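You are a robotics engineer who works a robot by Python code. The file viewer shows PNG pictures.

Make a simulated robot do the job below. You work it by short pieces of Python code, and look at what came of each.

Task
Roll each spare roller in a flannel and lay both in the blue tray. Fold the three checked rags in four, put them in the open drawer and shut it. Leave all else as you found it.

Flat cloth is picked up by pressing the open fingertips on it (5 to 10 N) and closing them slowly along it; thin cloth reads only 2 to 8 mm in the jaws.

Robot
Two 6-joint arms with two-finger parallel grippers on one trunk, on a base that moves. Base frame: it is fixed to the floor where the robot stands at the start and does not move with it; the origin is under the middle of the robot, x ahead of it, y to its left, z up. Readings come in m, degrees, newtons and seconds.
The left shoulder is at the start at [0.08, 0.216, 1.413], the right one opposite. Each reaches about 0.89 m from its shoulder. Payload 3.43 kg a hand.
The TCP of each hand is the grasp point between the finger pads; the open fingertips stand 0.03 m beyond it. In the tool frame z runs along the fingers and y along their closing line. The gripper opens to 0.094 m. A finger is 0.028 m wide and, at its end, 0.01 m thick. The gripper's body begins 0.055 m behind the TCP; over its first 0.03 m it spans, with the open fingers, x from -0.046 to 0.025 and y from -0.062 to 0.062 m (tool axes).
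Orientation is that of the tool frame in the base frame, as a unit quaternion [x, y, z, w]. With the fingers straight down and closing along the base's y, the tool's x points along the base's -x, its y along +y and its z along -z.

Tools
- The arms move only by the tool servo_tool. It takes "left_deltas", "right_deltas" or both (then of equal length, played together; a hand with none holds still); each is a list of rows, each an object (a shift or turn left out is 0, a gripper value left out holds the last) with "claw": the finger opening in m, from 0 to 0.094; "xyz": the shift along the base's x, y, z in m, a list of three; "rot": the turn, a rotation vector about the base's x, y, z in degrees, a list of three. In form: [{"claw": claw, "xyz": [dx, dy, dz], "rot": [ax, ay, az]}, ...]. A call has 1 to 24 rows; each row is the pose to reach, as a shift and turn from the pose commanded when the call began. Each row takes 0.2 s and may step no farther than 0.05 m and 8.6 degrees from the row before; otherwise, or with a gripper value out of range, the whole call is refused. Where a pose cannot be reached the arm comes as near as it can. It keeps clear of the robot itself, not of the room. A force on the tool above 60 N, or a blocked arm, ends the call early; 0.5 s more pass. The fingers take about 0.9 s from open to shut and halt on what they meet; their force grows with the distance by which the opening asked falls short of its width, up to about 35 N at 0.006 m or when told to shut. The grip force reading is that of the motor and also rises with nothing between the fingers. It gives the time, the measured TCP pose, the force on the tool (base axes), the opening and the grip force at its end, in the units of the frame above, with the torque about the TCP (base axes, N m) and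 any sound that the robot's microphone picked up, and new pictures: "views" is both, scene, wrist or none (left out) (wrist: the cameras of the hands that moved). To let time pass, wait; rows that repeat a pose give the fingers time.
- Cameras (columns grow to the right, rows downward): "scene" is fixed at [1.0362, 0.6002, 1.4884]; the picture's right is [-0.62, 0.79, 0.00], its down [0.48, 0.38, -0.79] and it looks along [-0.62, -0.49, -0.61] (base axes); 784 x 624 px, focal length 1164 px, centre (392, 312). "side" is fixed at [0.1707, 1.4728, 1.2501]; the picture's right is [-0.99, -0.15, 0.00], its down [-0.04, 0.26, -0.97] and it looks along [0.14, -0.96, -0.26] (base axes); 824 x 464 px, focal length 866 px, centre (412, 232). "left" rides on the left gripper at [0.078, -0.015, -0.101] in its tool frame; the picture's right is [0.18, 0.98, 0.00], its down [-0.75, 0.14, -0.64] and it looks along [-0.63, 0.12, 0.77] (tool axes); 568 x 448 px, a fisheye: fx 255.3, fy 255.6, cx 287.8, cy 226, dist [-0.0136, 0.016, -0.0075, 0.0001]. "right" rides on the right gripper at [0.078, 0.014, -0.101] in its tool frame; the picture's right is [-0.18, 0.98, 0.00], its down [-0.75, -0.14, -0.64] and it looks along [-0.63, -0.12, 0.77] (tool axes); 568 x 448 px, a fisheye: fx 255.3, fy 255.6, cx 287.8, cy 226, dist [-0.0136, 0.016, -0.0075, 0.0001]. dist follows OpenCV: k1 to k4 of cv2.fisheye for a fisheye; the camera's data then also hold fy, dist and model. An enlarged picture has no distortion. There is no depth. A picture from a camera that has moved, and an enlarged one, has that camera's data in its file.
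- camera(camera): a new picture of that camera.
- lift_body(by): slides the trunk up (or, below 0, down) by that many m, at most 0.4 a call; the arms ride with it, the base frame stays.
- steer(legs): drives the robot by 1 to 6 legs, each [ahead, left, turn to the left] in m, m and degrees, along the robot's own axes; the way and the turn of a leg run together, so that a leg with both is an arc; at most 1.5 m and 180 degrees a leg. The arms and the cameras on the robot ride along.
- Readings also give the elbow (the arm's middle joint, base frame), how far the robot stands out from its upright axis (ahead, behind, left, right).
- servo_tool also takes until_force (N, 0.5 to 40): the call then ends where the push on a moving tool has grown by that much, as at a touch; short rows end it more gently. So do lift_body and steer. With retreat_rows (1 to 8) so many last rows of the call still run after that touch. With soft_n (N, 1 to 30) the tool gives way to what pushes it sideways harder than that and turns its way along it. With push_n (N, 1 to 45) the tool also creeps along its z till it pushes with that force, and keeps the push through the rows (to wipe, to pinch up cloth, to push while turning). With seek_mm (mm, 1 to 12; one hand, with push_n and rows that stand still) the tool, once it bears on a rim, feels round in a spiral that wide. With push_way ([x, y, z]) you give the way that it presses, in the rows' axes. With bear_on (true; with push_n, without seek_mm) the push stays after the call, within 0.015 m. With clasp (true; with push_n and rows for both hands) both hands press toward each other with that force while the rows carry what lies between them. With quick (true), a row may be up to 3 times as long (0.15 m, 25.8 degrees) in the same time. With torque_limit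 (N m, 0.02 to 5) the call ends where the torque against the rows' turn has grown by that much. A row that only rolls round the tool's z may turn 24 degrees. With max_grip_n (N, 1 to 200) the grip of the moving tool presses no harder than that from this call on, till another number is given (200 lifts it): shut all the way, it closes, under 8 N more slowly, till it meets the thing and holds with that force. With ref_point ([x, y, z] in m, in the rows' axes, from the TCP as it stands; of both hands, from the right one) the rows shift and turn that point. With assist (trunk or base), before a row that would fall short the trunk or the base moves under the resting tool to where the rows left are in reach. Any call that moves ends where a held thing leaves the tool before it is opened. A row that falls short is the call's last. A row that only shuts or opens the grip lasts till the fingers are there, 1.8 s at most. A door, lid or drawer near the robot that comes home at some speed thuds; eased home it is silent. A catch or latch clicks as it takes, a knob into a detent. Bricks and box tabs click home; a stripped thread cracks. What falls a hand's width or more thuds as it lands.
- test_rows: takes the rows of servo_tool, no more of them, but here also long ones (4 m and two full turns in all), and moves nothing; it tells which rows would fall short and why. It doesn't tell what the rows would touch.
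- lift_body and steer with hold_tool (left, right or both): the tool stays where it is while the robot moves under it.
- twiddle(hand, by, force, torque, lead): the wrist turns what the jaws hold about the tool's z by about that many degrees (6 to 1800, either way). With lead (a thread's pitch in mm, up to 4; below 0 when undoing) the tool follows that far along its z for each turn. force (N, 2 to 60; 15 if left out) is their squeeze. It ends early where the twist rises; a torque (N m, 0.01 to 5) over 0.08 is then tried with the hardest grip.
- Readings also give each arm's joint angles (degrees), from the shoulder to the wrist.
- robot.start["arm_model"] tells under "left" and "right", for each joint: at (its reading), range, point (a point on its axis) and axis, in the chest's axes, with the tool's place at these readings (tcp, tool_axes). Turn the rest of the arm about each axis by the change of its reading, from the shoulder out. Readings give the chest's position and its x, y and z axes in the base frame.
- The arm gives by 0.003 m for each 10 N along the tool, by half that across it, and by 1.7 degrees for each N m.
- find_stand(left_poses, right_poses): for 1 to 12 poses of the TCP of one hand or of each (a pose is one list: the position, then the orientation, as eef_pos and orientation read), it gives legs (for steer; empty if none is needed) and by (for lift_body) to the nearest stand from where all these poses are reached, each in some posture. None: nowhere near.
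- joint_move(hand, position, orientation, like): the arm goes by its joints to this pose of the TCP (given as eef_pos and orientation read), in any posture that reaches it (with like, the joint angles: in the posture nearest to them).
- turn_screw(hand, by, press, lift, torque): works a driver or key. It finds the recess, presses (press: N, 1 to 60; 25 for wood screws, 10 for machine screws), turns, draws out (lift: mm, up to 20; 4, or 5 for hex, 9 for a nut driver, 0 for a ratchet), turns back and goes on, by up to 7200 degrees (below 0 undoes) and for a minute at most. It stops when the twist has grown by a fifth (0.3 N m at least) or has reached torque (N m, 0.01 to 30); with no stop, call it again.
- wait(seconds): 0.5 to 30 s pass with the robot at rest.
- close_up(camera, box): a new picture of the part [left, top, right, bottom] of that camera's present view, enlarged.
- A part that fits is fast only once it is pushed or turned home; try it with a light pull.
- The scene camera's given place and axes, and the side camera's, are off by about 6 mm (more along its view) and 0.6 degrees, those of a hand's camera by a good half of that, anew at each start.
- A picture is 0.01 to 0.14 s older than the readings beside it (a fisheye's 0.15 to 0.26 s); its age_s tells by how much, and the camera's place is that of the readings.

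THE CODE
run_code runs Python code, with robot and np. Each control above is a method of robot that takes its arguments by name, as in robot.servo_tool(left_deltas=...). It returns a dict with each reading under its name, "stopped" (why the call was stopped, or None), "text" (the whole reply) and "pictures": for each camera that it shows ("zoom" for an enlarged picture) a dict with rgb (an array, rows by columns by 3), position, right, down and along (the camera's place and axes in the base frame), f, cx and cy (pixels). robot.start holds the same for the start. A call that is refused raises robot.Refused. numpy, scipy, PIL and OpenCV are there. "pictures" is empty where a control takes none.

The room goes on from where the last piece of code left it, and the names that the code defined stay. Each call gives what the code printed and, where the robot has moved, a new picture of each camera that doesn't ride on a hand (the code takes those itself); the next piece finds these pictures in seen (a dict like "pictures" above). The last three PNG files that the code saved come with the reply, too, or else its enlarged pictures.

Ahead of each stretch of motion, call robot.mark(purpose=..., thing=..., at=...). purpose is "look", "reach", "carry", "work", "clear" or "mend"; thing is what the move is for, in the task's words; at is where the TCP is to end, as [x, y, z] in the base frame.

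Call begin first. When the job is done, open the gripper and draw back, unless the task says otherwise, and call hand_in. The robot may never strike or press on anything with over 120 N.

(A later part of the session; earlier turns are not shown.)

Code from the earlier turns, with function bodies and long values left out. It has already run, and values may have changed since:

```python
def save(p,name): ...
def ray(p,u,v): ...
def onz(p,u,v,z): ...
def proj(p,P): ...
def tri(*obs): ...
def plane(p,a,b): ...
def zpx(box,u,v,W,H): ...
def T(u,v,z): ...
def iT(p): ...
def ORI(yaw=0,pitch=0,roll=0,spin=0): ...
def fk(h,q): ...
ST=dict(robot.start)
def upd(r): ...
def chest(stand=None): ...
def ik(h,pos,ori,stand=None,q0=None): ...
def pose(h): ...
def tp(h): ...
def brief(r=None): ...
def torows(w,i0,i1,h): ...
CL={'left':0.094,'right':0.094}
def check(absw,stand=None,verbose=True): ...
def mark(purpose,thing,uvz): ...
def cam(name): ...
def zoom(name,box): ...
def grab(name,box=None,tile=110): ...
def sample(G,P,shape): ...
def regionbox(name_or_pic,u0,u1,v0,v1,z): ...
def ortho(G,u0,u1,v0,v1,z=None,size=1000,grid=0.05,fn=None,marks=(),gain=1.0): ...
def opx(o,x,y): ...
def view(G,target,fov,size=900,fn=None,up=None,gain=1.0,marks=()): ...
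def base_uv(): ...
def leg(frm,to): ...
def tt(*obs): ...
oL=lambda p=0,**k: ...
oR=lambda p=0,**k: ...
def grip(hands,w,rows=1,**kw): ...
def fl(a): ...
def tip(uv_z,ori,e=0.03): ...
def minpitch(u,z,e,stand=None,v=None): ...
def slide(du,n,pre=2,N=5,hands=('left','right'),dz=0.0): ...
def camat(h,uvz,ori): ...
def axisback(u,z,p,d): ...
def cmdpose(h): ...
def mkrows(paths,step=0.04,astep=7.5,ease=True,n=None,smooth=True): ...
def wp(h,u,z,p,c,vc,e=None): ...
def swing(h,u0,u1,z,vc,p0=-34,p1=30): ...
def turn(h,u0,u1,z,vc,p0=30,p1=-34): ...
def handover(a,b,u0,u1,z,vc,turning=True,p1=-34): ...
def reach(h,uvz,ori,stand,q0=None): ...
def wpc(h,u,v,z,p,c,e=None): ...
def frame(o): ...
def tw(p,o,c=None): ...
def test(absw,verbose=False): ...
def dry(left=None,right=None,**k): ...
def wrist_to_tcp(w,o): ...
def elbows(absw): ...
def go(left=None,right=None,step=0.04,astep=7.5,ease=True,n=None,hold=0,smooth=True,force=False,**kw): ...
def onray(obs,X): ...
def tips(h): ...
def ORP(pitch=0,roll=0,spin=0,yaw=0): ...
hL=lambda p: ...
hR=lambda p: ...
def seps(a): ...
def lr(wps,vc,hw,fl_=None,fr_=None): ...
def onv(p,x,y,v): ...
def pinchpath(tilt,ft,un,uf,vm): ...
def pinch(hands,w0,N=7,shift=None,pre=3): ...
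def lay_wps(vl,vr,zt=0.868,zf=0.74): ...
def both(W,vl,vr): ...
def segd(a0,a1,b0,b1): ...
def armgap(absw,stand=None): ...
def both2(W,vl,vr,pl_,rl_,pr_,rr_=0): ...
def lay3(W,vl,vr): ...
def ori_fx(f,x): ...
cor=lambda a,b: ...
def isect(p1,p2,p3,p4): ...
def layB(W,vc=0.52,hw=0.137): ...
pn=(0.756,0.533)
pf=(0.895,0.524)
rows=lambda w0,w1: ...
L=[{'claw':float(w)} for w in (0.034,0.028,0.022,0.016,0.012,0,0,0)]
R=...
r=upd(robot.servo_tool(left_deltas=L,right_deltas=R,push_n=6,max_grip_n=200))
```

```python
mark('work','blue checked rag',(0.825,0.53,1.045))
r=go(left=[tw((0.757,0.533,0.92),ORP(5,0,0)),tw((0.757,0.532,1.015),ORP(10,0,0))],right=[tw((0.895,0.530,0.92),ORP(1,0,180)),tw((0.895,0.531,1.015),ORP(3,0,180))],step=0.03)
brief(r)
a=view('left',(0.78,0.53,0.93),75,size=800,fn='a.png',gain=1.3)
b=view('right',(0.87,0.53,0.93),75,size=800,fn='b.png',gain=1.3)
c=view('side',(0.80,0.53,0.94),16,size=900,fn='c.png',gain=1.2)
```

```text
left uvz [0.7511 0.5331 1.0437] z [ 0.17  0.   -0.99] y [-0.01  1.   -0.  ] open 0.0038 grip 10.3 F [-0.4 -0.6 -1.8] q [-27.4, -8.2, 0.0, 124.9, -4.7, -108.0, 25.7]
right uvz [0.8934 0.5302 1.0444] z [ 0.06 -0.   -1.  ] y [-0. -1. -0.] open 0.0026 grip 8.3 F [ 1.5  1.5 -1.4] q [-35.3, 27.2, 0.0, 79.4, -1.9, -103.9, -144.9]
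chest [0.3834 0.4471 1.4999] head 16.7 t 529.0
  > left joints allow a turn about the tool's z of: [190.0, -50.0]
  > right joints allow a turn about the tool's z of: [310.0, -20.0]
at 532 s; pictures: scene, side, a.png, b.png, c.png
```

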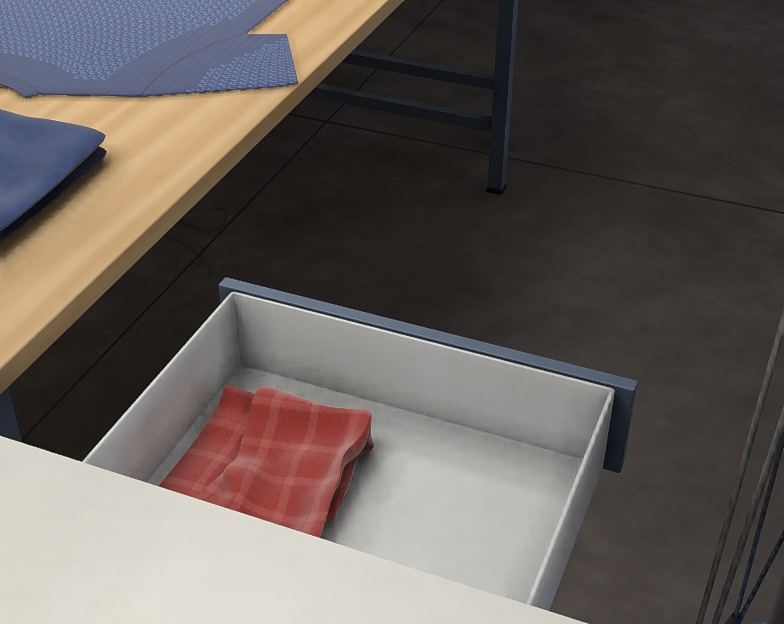

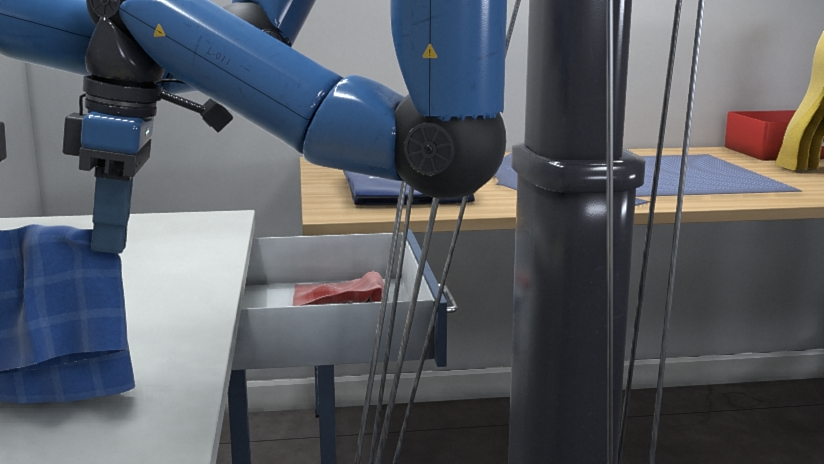

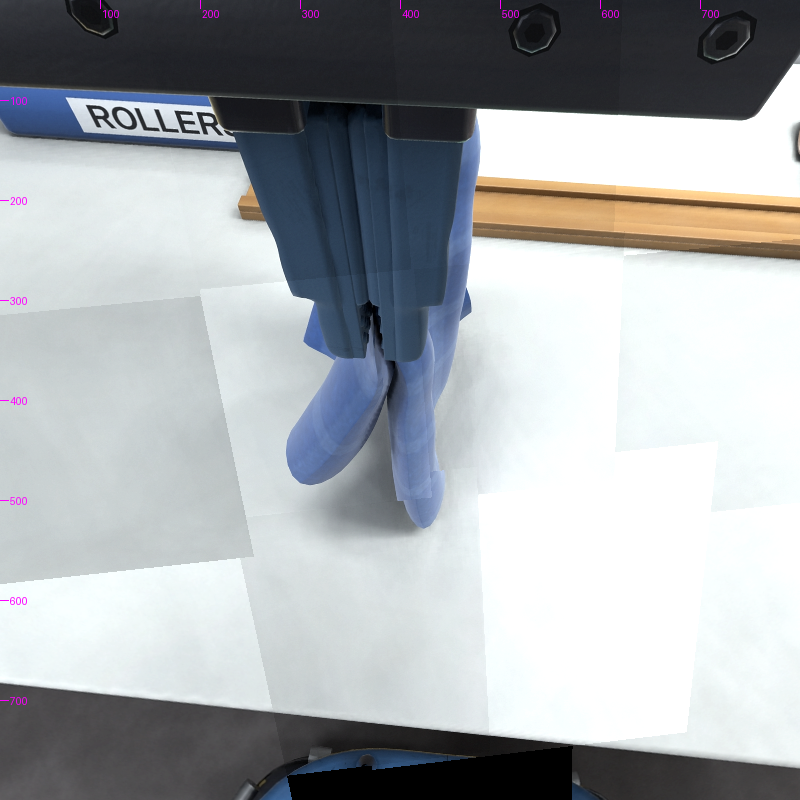

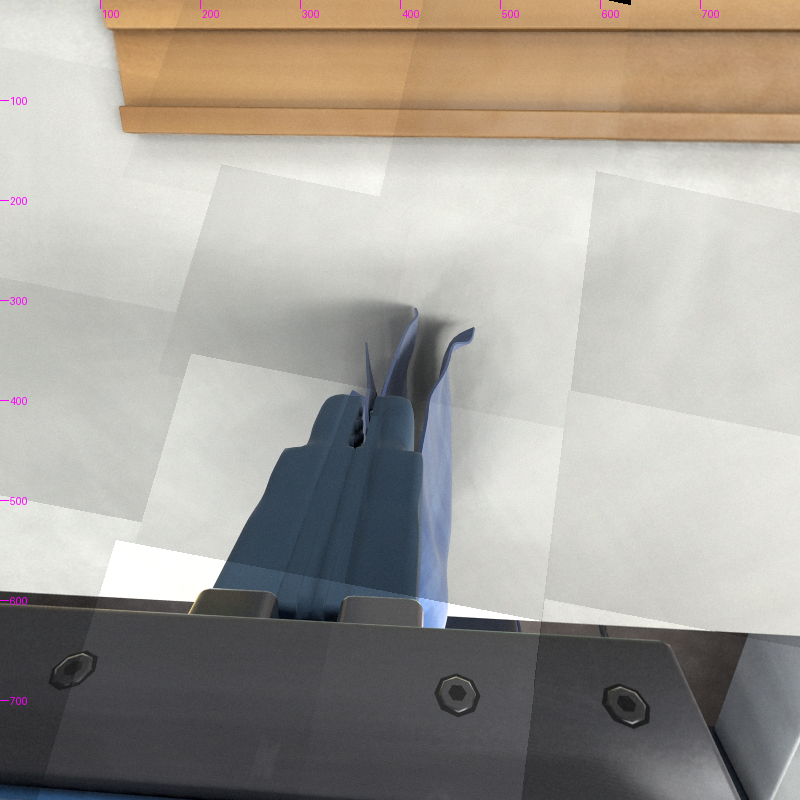

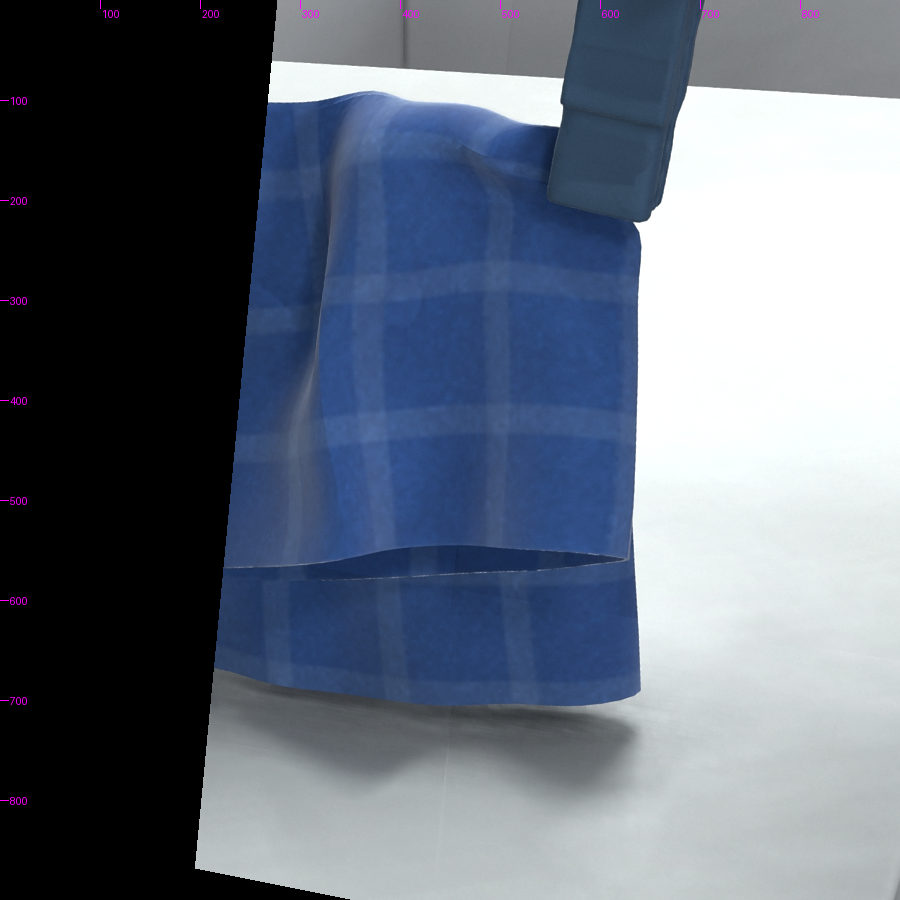

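```python
print(base_uv(),ST['chest position'] if 'chest position' in ST else [k for k in ST])
print(tt((c,640,690),(a,425,528)),tt((c,628,558),(a,310,484)))
```

```text
[0.3813 0.4492 0.5   ] [0.2434, 0.5363, 1.4999]
(array([0.7451, 0.5137, 0.8636]), array([0.0011, 0.0011])) (array([0.7393, 0.5642, 0.9255]), array([0.001, 0.001]))
at 532 s; pictures: none, as the robot has not moved
```

```python
def seedq(h,p,o,stand):
    best=None
    for q0 in ([0,10,0,80,0,-85,0],[-20,20,0,60,0,-80,-140],[0,0,0,90,0,-85,-80],[0,0,0,90,0,-85,60]):
        q,e=ik(h,T(*p),o,stand,np.array(q0,float))
        if best is None or e<best[1]-0.5: best=(q,e)
    return best
def evalpose(L,R,stand):
    P={};out={}
    for h,(p,o,c) in (('left',L),('right',R)):
        q,e=seedq(h,p,o,stand);f=fk(h,q);P[h]=(f[2][3],f[2][5],f[0]);out[h]=(e,round(float(np.hypot(*f[2][3][:2])),3),q[[0,1,3,4,5,6]].round().astype(int).tolist())
    g=round(float(min(segd(P['left'][a],P['left'][a+1],P['right'][b],P['right'][b+1]) for a in(0,1) for b in(0,1))),3)
    return g,out
```

```text
at 532 s; pictures: none, as the robot has not moved
```

```python
path=[(0.60,0.885,7),(0.568,0.842,7),(0.53,0.81,5),(0.50,0.775,3),(0.488,0.755,0),(0.45,0.758,0)]
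for stand in [(0.40,0.45,1.375,-70),(0.40,0.47,1.375,-60),(0.38,0.45,1.375,-55),(0.40,0.45,1.375,-80),(0.38,0.50,1.375,-65)]:
    print(stand)
    for u,z,p in path:
        g,out=evalpose(tw((u,0.146,z),oL(p),0),tw((u,0.008,z),oR(p),0),stand)
        print('  ',u,z,g,out)
```

```text
(0.4, 0.45, 1.375, -70)
   0.6 0.885 0.112 {'left': (6.3, 0.23, [-31, -6, 122, -8, -115, 8]), 'right': (0.0, 0.25, [-30, 18, 93, 5, -105, -129])}
   0.568 0.842 0.102 {'left': (0.0, 0.229, [-37, -5, 114, -7, -110, 14]), 'right': (0.0, 0.244, [-27, 12, 93, 5, -100, -132])}
   0.53 0.81 0.096 {'left': (0.0, 0.227, [-42, -5, 107, -5, -104, 21]), 'right': (0.0, 0.241, [-24, 8, 92, 4, -97, -135])}
   0.5 0.775 0.092 {'left': (0.0, 0.224, [-45, -4, 100, -3, -98, 25]), 'right': (0.0, 0.24, [-22, 6, 89, 2, -93, -138])}
   0.488 0.755 0.093 {'left': (0.0, 0.224, [-45, -3, 96, 0, -93, 25]), 'right': (0.0, 0.24, [-22, 6, 85, 0, -92, -138])}
   0.45 0.758 0.084 {'left': (0.0, 0.215, [-51, -1, 94, 0, -93, 31]), 'right': (0.0, 0.238, [-18, 2, 91, 0, -93, -142])}
(0.4, 0.47, 1.375, -60)
   0.6 0.885 0.106 {'left': (3.0, 0.218, [-39, 4, 111, -8, -115, 5]), 'right': (0.0, 0.263, [-18, 13, 99, 5, -107, -130])}
   0.568 0.842 0.099 {'left': (0.0, 0.214, [-44, 4, 104, -7, -109, 11]), 'right': (0.0, 0.254, [-15, 8, 98, 5, -101, -134])}
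   0.53 0.81 0.092 {'left': (0.0, 0.208, [-48, 4, 98, -5, -103, 17]), 'right': (0.0, 0.248, [-12, 4, 97, 4, -98, -137])}
   0.5 0.775 0.087 {'left': (0.0, 0.203, [-51, 5, 90, -3, -96, 21]), 'right': (0.0, 0.244, [-10, 2, 94, 2, -94, -140])}
   0.488 0.755 0.088 {'left': (0.0, 0.203, [-51, 5, 86, 0, -92, 21]), 'right': (0.0, 0.245, [-10, 2, 90, 0, -92, -140])}
   0.45 0.758 0.078 {'left': (0.0, 0.193, [-56, 8, 84, 0, -92, 26]), 'right': (0.0, 0.239, [-5, -2, 95, 0, -93, -145])}
(0.38, 0.45, 1.375, -55)
   0.6 0.885 0.112 {'left': (2.0, 0.217, [-40, 3, 112, -8, -115, 2]), 'right': (0.0, 0.258, [-17, 11, 103, 4, -108, -126])}
   0.568 0.842 0.104 {'left': (0.0, 0.213, [-45, 3, 105, -7, -109, 8]), 'right': (0.0, 0.248, [-14, 5, 102, 5, -102, -130])}
   0.53 0.81 0.099 {'left': (0.0, 0.208, [-49, 3, 99, -5, -103, 13]), 'right': (0.0, 0.241, [-11, 1, 101, 4, -98, -134])}
   0.5 0.775 0.095 {'left': (0.0, 0.204, [-53, 4, 92, -3, -96, 17]), 'right': (0.0, 0.237, [-8, -1, 98, 2, -94, -136])}
   0.488 0.755 0.095 {'left': (0.0, 0.204, [-52, 4, 88, 0, -92, 18]), 'right': (0.0, 0.238, [-8, -1, 94, 0, -93, -137])}
   0.45 0.758 0.086 {'left': (0.0, 0.194, [-58, 6, 86, 0, -92, 23]), 'right': (0.0, 0.231, [-4, -5, 99, 0, -93, -142])}
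(0.4, 0.45, 1.375, -80)
   0.6 0.885 0.109 {'left': (5.4, 0.234, [-22, -12, 128, -8, -115, 8]), 'right': (0.0, 0.243, [-39, 24, 84, 5, -102, -130])}
   0.568 0.842 0.1 {'left': (0.0, 0.238, [-28, -12, 120, -7, -110, 16]), 'right': (0.0, 0.239, [-36, 19, 84, 5, -97, -133])}
   0.53 0.81 0.095 {'left': (0.0, 0.239, [-34, -11, 113, -5, -104, 23]), 'right': (0.0, 0.237, [-33, 15, 84, 4, -95, -136])}
   0.5 0.775 0.091 {'left': (0.0, 0.238, [-38, -9, 106, -3, -98, 28]), 'right': (0.0, 0.237, [-31, 12, 81, 2, -91, -139])}
   0.488 0.755 0.092 {'left': (0.0, 0.237, [-38, -9, 102, 0, -93, 28]), 'right': (0.0, 0.237, [-31, 13, 77, 0, -89, -139])}
   0.45 0.758 0.085 {'left': (0.0, 0.231, [-44, -6, 100, 0, -93, 34]), 'right': (0.0, 0.237, [-27, 9, 83, 0, -91, -143])}
(0.38, 0.5, 1.375, -65)
   0.6 0.885 0.103 {'left': (1.3, 0.228, [-31, 5, 110, -8, -115, 2]), 'right': (0.0, 0.281, [-22, 22, 87, 5, -103, -132])}
   0.568 0.842 0.097 {'left': (0.0, 0.222, [-36, 4, 103, -7, -108, 8]), 'right': (0.0, 0.272, [-19, 17, 86, 5, -98, -135])}
   0.53 0.81 0.091 {'left': (0.0, 0.217, [-40, 5, 97, -5, -103, 14]), 'right': (0.0, 0.266, [-17, 13, 86, 4, -96, -138])}
   0.5 0.775 0.087 {'left': (0.0, 0.213, [-43, 6, 90, -3, -96, 18]), 'right': (0.0, 0.263, [-14, 11, 83, 2, -92, -140])}
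   0.488 0.755 0.088 {'left': (0.0, 0.213, [-43, 6, 86, 0, -92, 18]), 'right': (0.0, 0.264, [-14, 11, 79, 0, -90, -141])}
   0.45 0.758 0.08 {'left': (0.0, 0.204, [-48, 8, 84, 0, -92, 23]), 'right': (0.0, 0.258, [-10, 7, 84, 0, -92, -145])}
at 532 s; pictures: none, as the robot has not moved
```

```python
mark('carry','blue checked rag',(0.60,0.077,1.045))
lg=leg(base_uv(),(0.39,0.452,-65));print(lg)
r=upd(robot.steer(legs=[lg]));brief(r);print(base_uv(),r['stopped'])
WL=[tw((0.598,0.146,1.01),ORI(pitch=3,roll=-8,spin=-90))];WR=[tw((0.598,0.008,1.01),ORI(pitch=5,roll=-2,spin=90))]
absw=mkrows({'left':WL,'right':WR},0.03,7.5,True,None,True);print(test(absw)['text']);print(armgap(absw));print(tips('left'),tips('right'))
```

```text
[0.006220737368955065, 0.0074620590499737734, -65.5]
left uvz [0.6246 0.1513 1.0436] z [ 0.07 -0.15 -0.99] y [ 0.9   0.43 -0.  ] open 0.0035 grip 10.1 F [-1.5  0.9 -0.4] q [-27.5, -8.1, 0.0, 124.8, -4.7, -108.0, 25.8]
right uvz [0.6825 0.0213 1.0438] z [ 0.02 -0.05 -1.  ] y [-0.91 -0.42 -0.  ] open 0.0026 grip 8.0 F [ 0.7 -0.3 -0.8] q [-35.3, 27.2, 0.0, 79.2, -1.9, -103.9, -144.9]
chest [0.3928 0.4492 1.4999] head -48.5 t 535.6
[  0.3934   0.4489 -64.7   ] None
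every row is in reach
[0.095, 0.1, 0.108, 0.117, 0.127, 0.131]
[0.6268 0.1468 1.014 ] [0.6833 0.0198 1.0138]
at 536 s; pictures: scene, side
```

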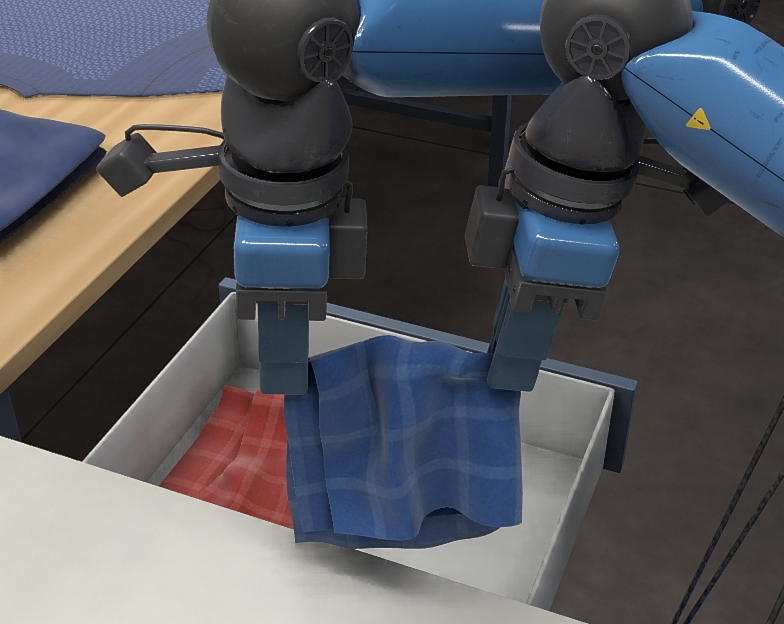

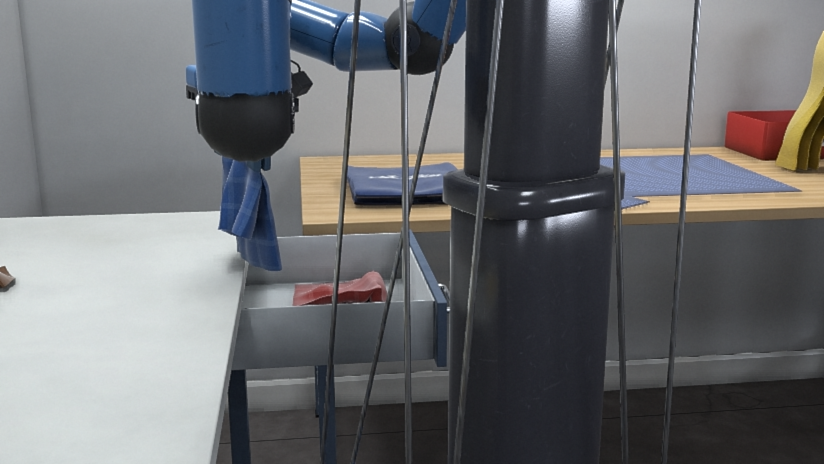

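```python
mark('carry','blue checked rag',(0.598,0.077,0.92))
r=go(left=WL,right=WR,step=0.03)
r=upd(robot.lift_body(by=-0.115));brief(r)
print(tips('left'),tips('right'))
a=view('left',(0.60,0.12,0.80),75,size=800,fn='a.png',gain=1.3)
b=view('right',(0.60,0.03,0.80),75,size=800,fn='b.png',gain=1.3)
c=view('scene',(0.56,0.07,0.80),18,size=900,fn='c.png',gain=1.2)
```

```text
left uvz [0.5961 0.1505 0.9255] z [ 0.05 -0.14 -0.99] y [1.   0.01 0.05] open 0.0035 grip 10.4 F [-0.3  1.3  0.5] q [-32.3, -7.4, 0.0, 123.6, -4.3, -108.5, 5.8]
right uvz [0.5951 0.0096 0.926 ] z [ 0.09 -0.03 -1.  ] y [-1.   -0.01 -0.09] open 0.0026 grip 7.5 F [ 1.1 -1.8 -0.6] q [-27.0, 15.1, 0.0, 97.0, 1.7, -106.9, -127.5]
chest [0.3918 0.4492 1.3854] head -48.4 t 540.0
[0.5977 0.1462 0.8958] [0.5978 0.0087 0.8961]
at 541 s; pictures: scene, side, a.png, b.png, c.png
```

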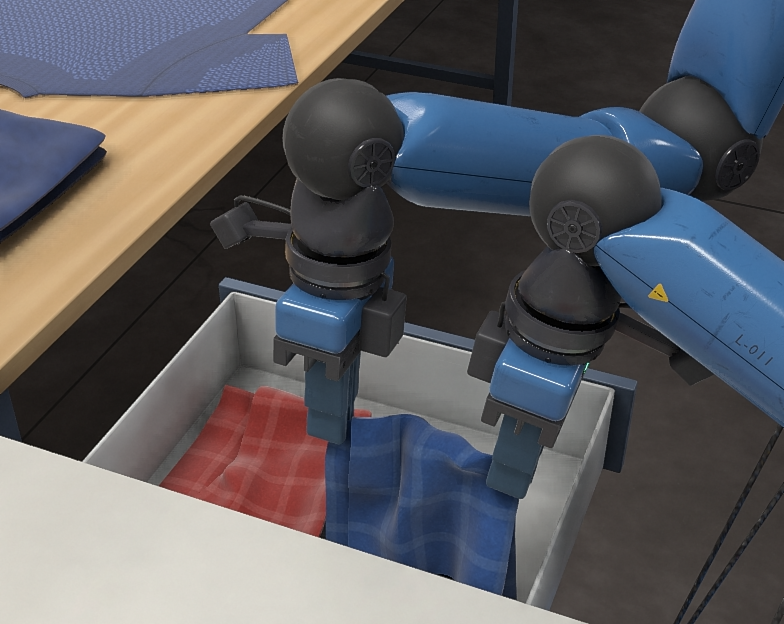

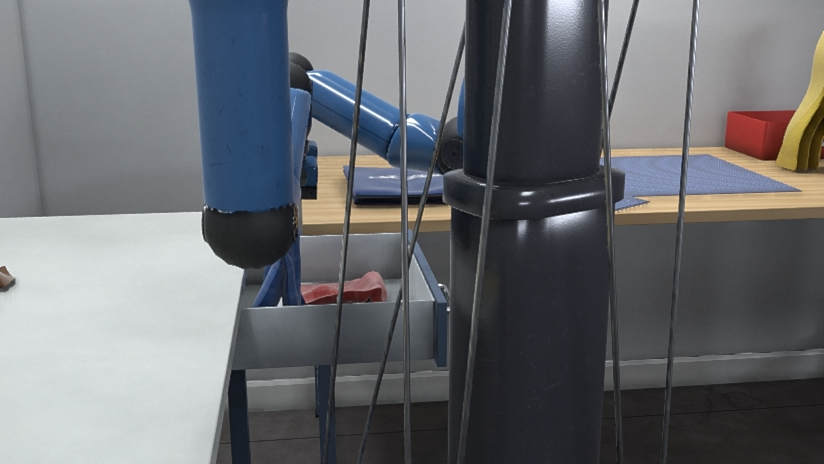

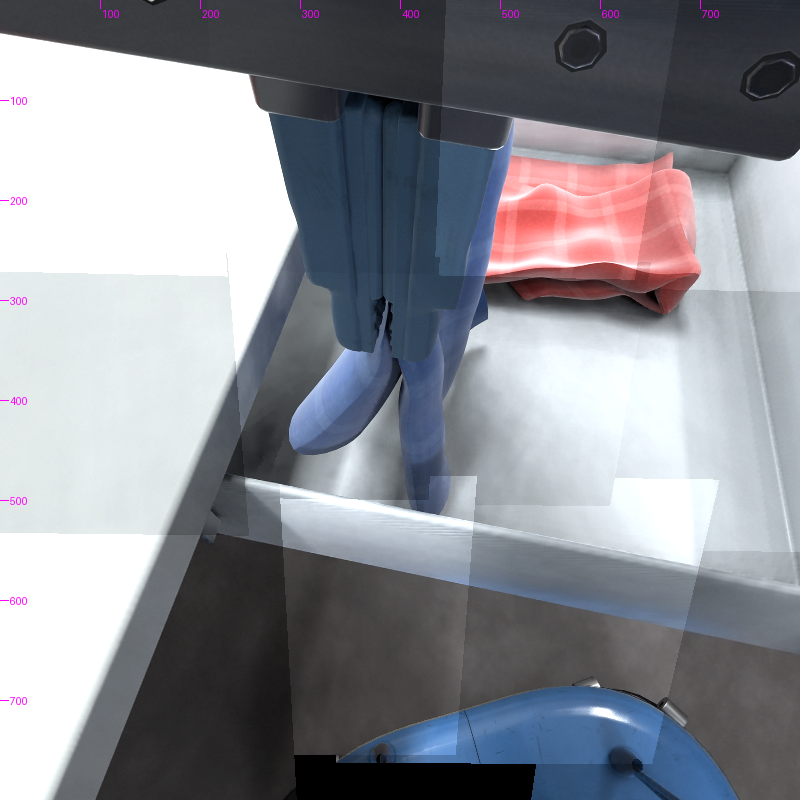

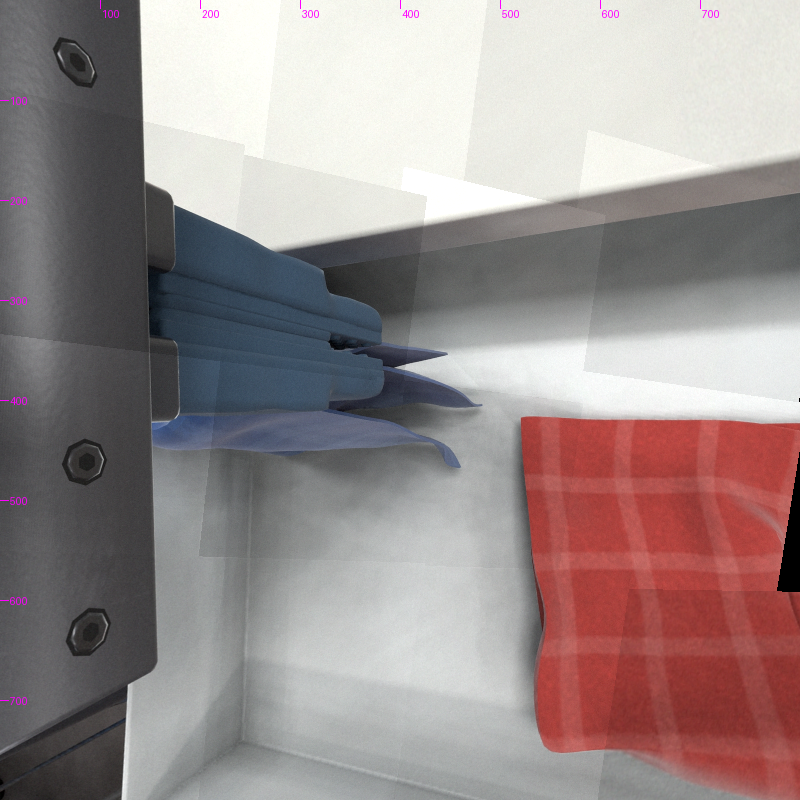

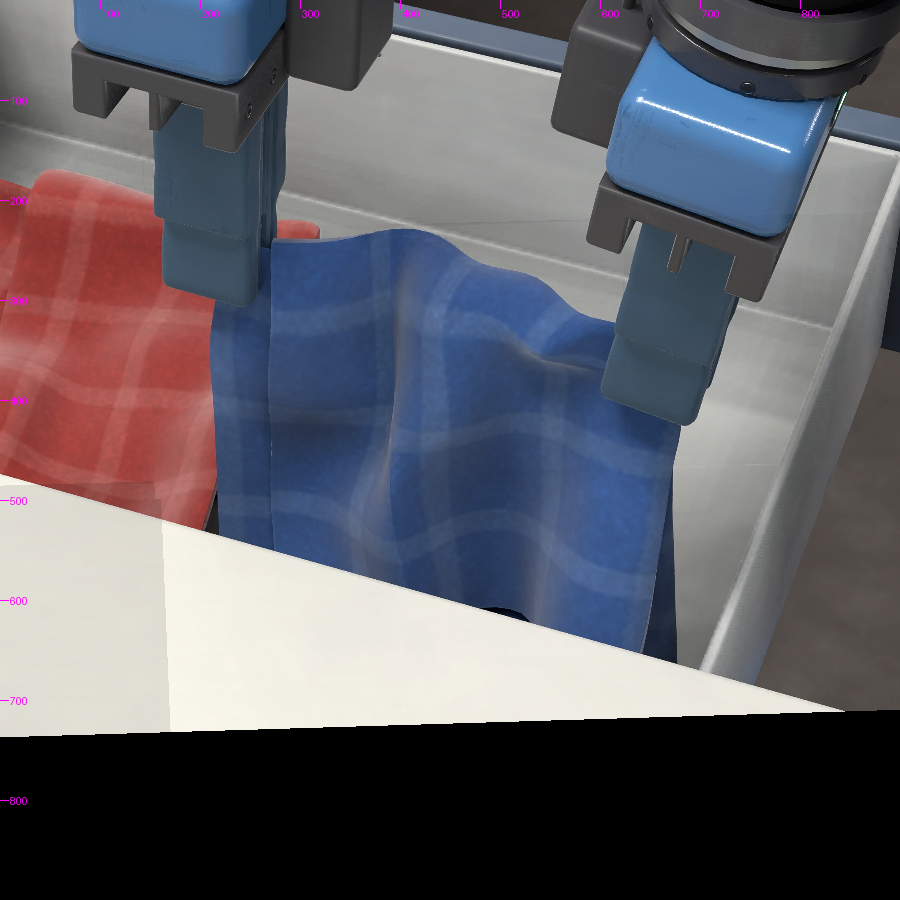

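```python
W=[(0.61,0.886,-7,4,5),(0.595,0.874,-6,4,5),(0.570,0.84,-4,3,4),(0.533,0.806,-1,1,2),(0.503,0.772,0,-2,-2)]
WL=[tw((u,0.146,z),ORI(pitch=pl_,roll=rl,spin=-90)) for u,z,rl,pl_,pr_ in W];WR=[tw((u,0.008,z),ORI(pitch=pr_,spin=90)) for u,z,rl,pl_,pr_ in W]
absw=mkrows({'left':WL,'right':WR},0.022,7.5,True,None,True);print(test(absw)['text']);print(armgap(absw))
mark('carry','blue checked rag',(0.503,0.077,0.80))
r=go(left=WL,right=WR,step=0.022);brief(r)
a=view('left',(0.53,0.10,0.75),80,size=800,fn='a.png',gain=1.3)
b=view('right',(0.53,0.03,0.75),80,size=800,fn='b.png',gain=1.3)
c=view('scene',(0.53,0.07,0.76),16,size=900,fn='c.png',gain=1.2)
```

```text
every row is in reach
[0.132, 0.133, 0.129, 0.125, 0.12, 0.115, 0.109, 0.104, 0.1, 0.098]
left uvz [0.5038 0.1462 0.8013] z [-0.04 -0.   -1.  ] y [ 1.    0.   -0.04] open 0.0035 grip 10.1 F [0.6 0.2 0. ] q [-44.0, -2.5, 0.0, 96.5, 1.8, -93.1, 19.0]
right uvz [0.5035 0.0076 0.8011] z [-0.04 -0.   -1.  ] y [-1.    0.    0.04] open 0.0026 grip 7.3 F [ 0.5 -0.5 -1.9] q [-20.3, 6.2, 0.0, 86.4, -1.8, -94.0, -134.6]
chest [0.3917 0.4493 1.3853] head -48.4 t 542.9
  > left joints allow a turn about the tool's z of: [190.0, -150.0]
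  > right joints allow a turn about the tool's z of: [300.0, -30.0]
at 543 s; pictures: scene, side, a.png, b.png, c.png
```

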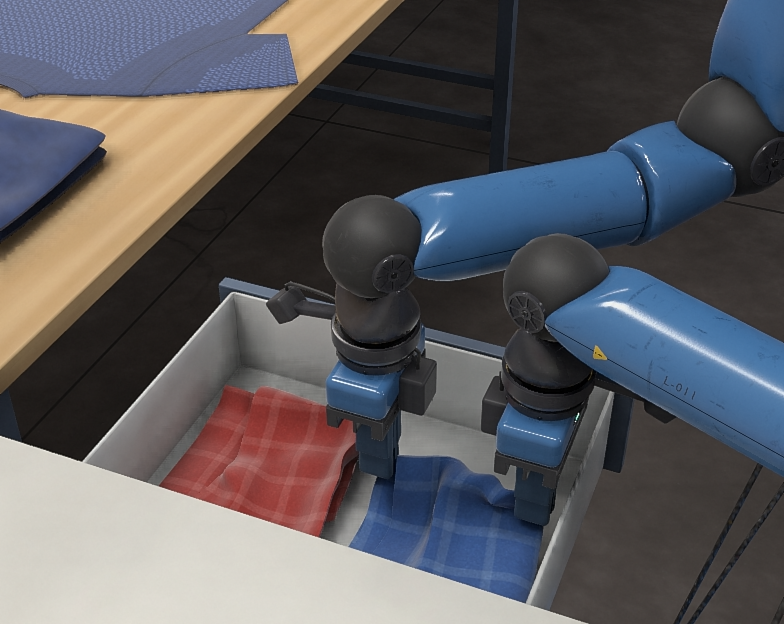

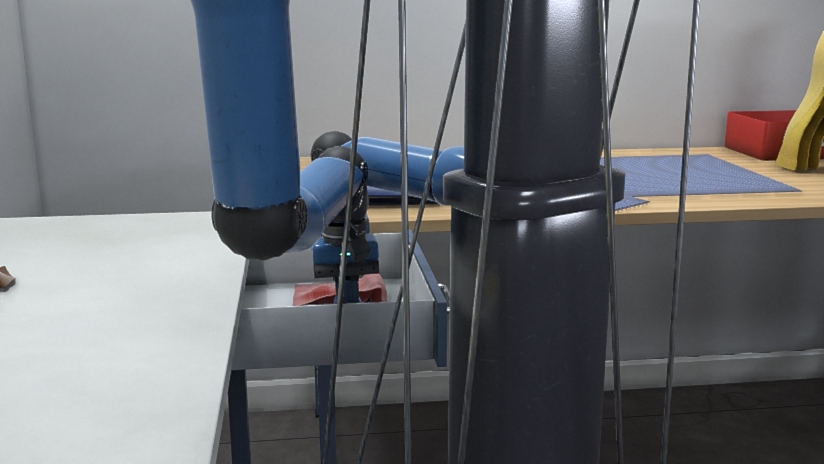

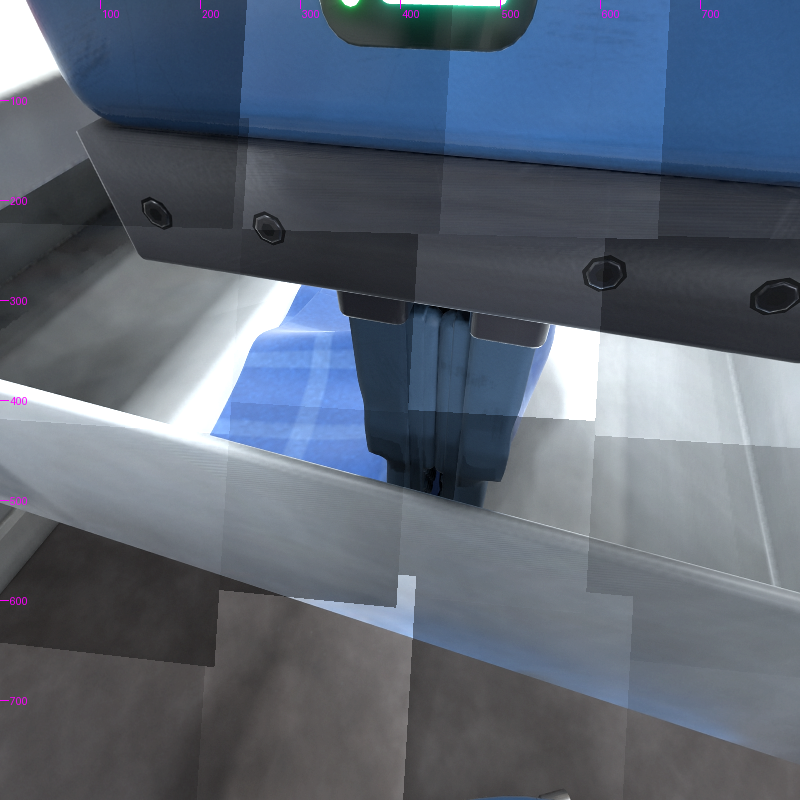

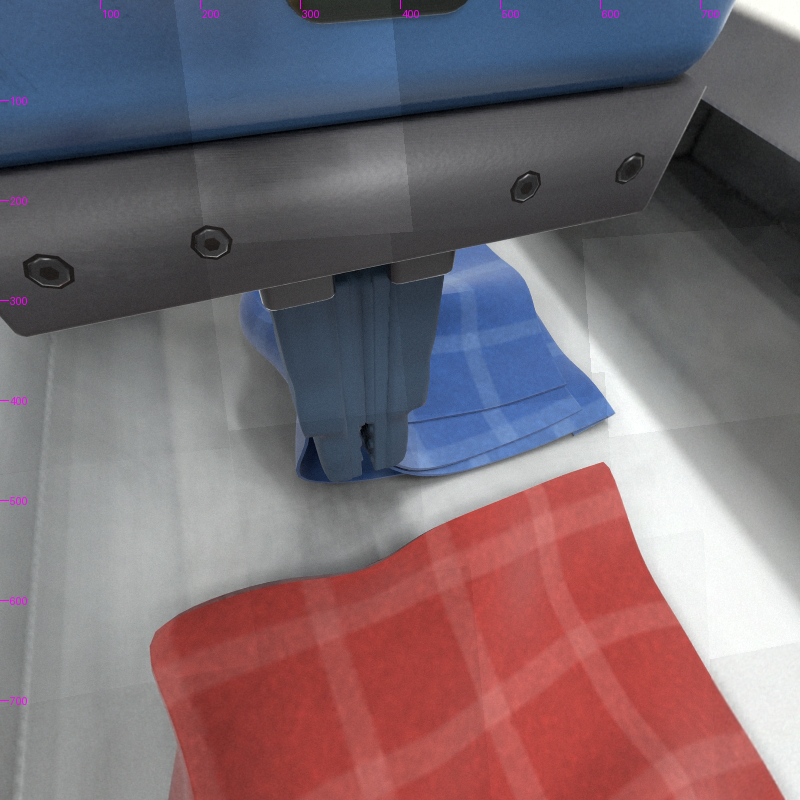

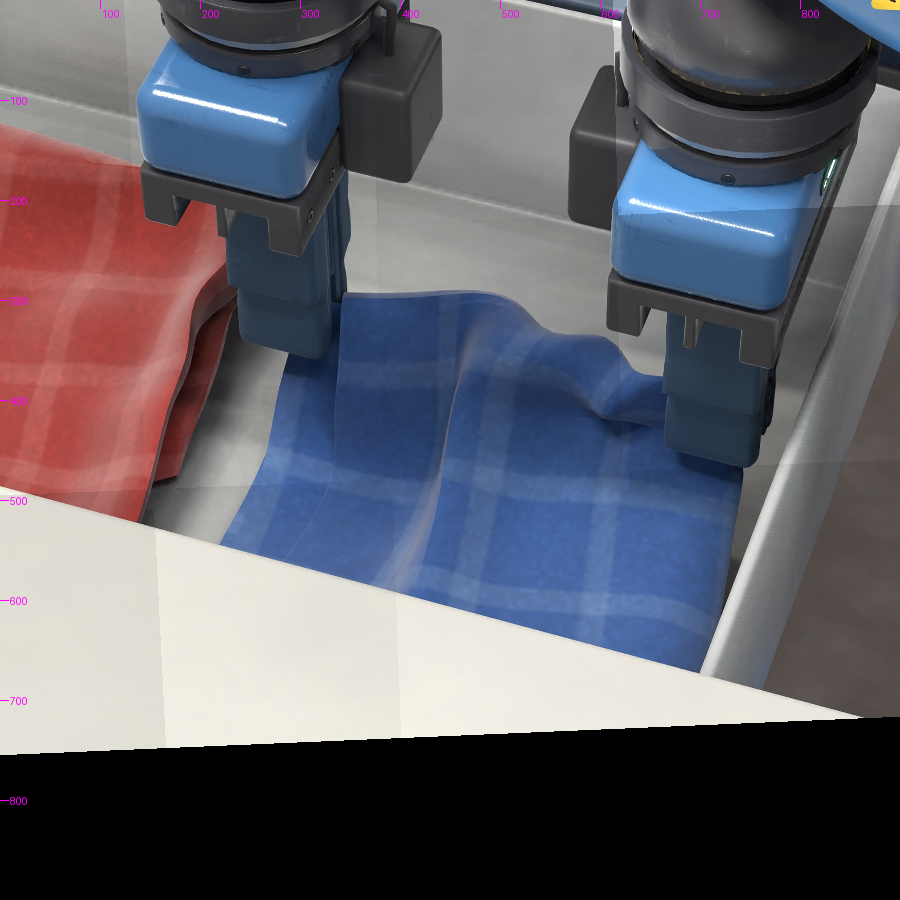

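```python
def both(W,vl=0.146,vr=0.008):
    return dict(left=[tw((u,vl,z),ORI(pitch=p,spin=-90),c_) for u,z,p,c_ in W],right=[tw((u,vr,z),ORI(pitch=p,spin=90),c_) for u,z,p,c_ in W])
r=go(**both([(0.499,0.760,-2,None)]),n=2)
mark('clear','blue checked rag',(0.45,0.077,0.86))
r=grip(['left','right'],0.03)
P=both([(0.475,0.759,-2,0.03),(0.45,0.760,-2,0.03),(0.443,0.79,-1,0.03),(0.45,0.835,0,0.03)])
absw=mkrows(P,0.02,7.5,True,None,True);print(test(absw)['text']);print(armgap(absw))
r=go(**P,step=0.02);brief(r)
a=view('left',(0.52,0.10,0.74),80,size=800,fn='a.png',gain=1.3)
b=view('right',(0.52,0.03,0.74),80,size=800,fn='b.png',gain=1.3)
c=view('scene',(0.51,0.07,0.75),16,size=900,fn='c.png',gain=1.2)
```

```text
every row is in reach
[0.097, 0.096, 0.093, 0.088, 0.086, 0.085, 0.085, 0.085, 0.086]
left uvz [0.4502 0.1458 0.8654] z [ 0. -0. -1.] y [ 1.   -0.01  0.  ] open 0.0296 grip 0.0 F [-0.7  0.8 -2.9] q [-53.2, 1.9, 0.0, 103.1, -0.3, -105.0, 27.6]
right uvz [0.4502 0.0079 0.8649] z [ 0. -0. -1.] y [-1. -0. -0.] open 0.0296 grip 0.0 F [ 3.3 -0.3 -1.9] q [-13.2, 0.0, 0.0, 105.2, 0.0, -105.0, -141.6]
chest [0.3918 0.4492 1.3853] head -48.4 t 546.6
  > left joints allow a turn about the tool's z of: [200.0, -50.0]
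  > right joints allow a turn about the tool's z of: [310.0, -30.0]
at 547 s; pictures: scene, side, a.png, b.png, c.png
```

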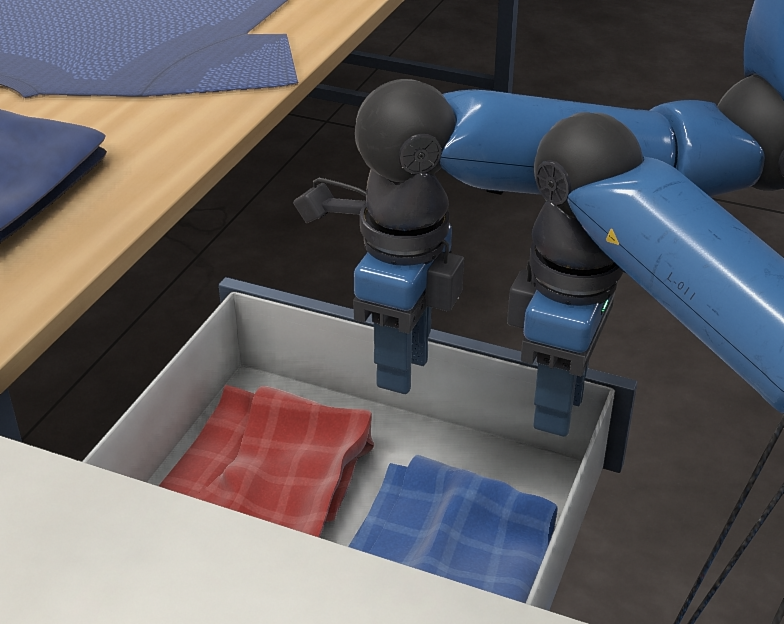

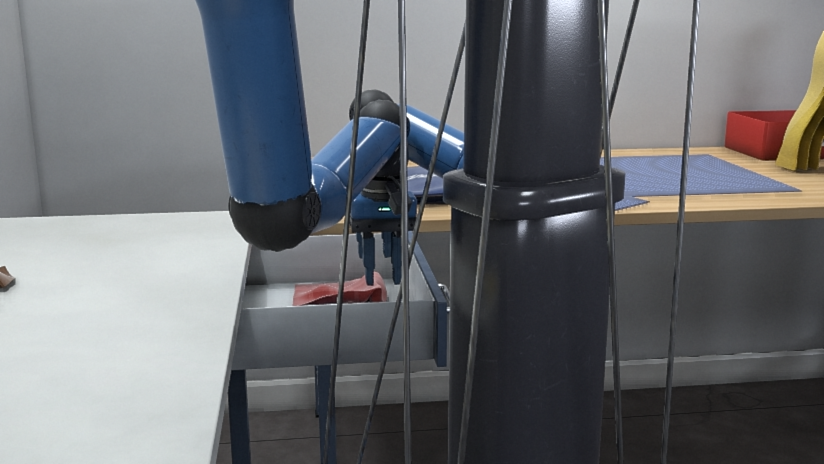

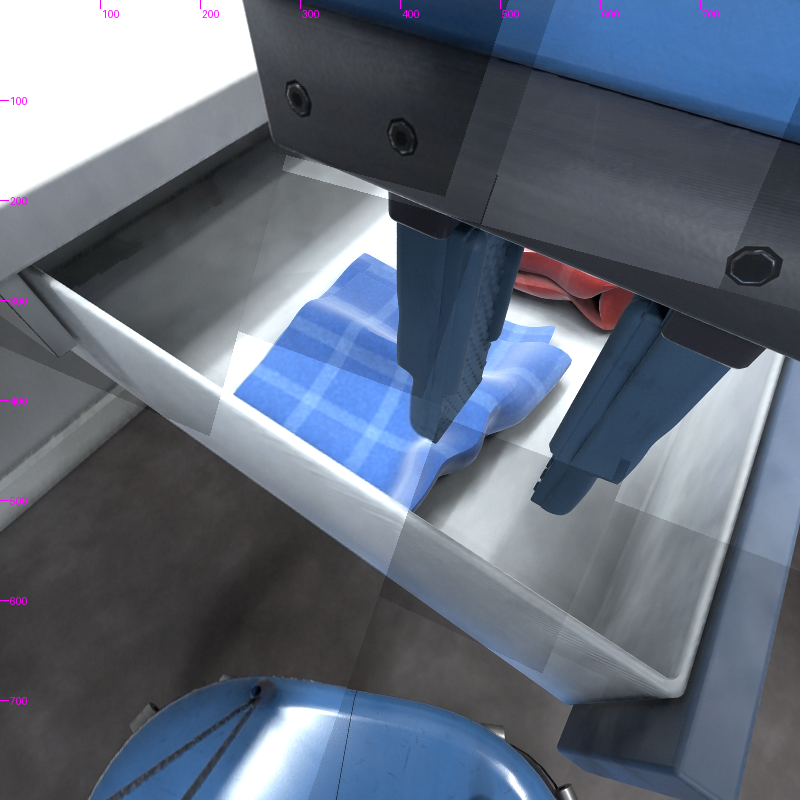

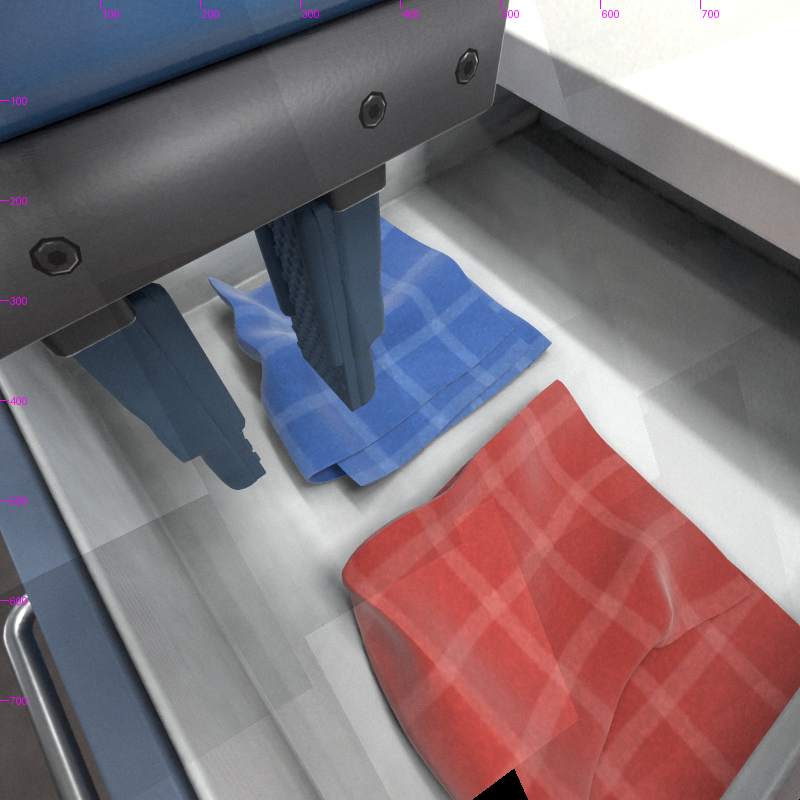

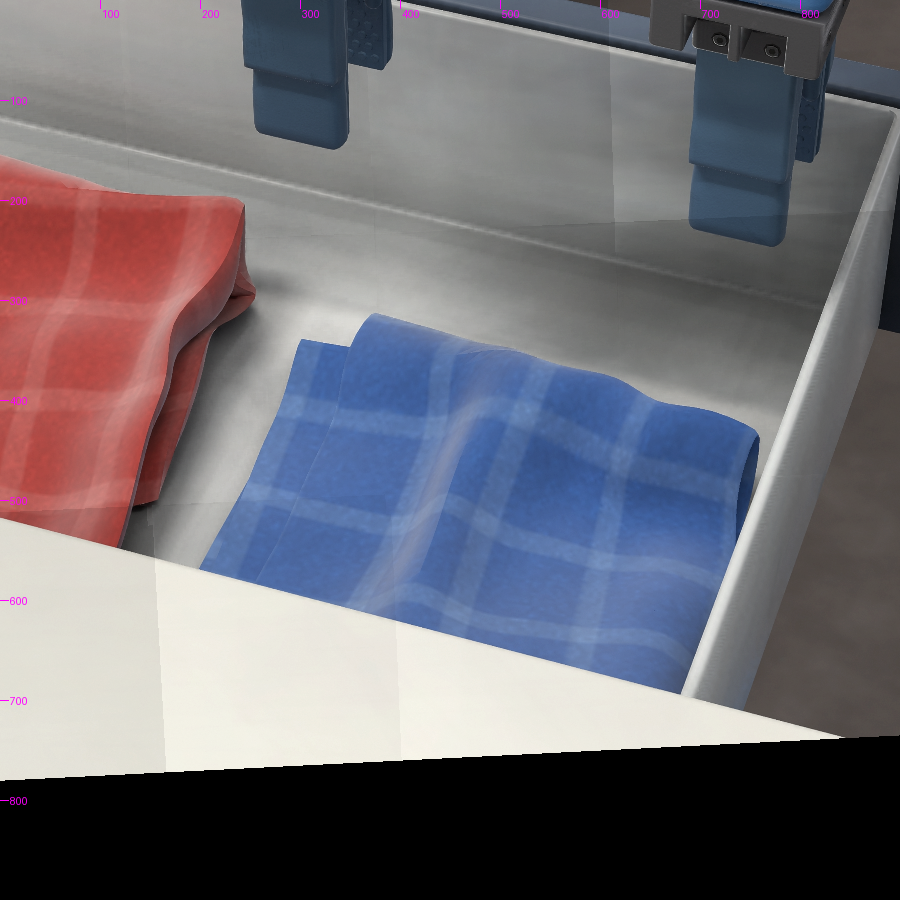

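```python
GD_r=grab('right');GD_l=grab('left')
ob=ortho(GD_r,0.38,0.66,-0.21,0.19,z=0.738,fn='b.png',grid=0.02,size=1200,gain=1.3)
oa=ortho('scene',0.38,0.66,-0.21,0.19,z=0.738,fn='a.png',grid=0.02,size=1200,gain=1.3)
c=view('side',(0.5,-0.08,0.75),8,size=1000,fn='c.png',gain=1.2)
```

```text
at 547 s; pictures: b.png, a.png, c.png
```

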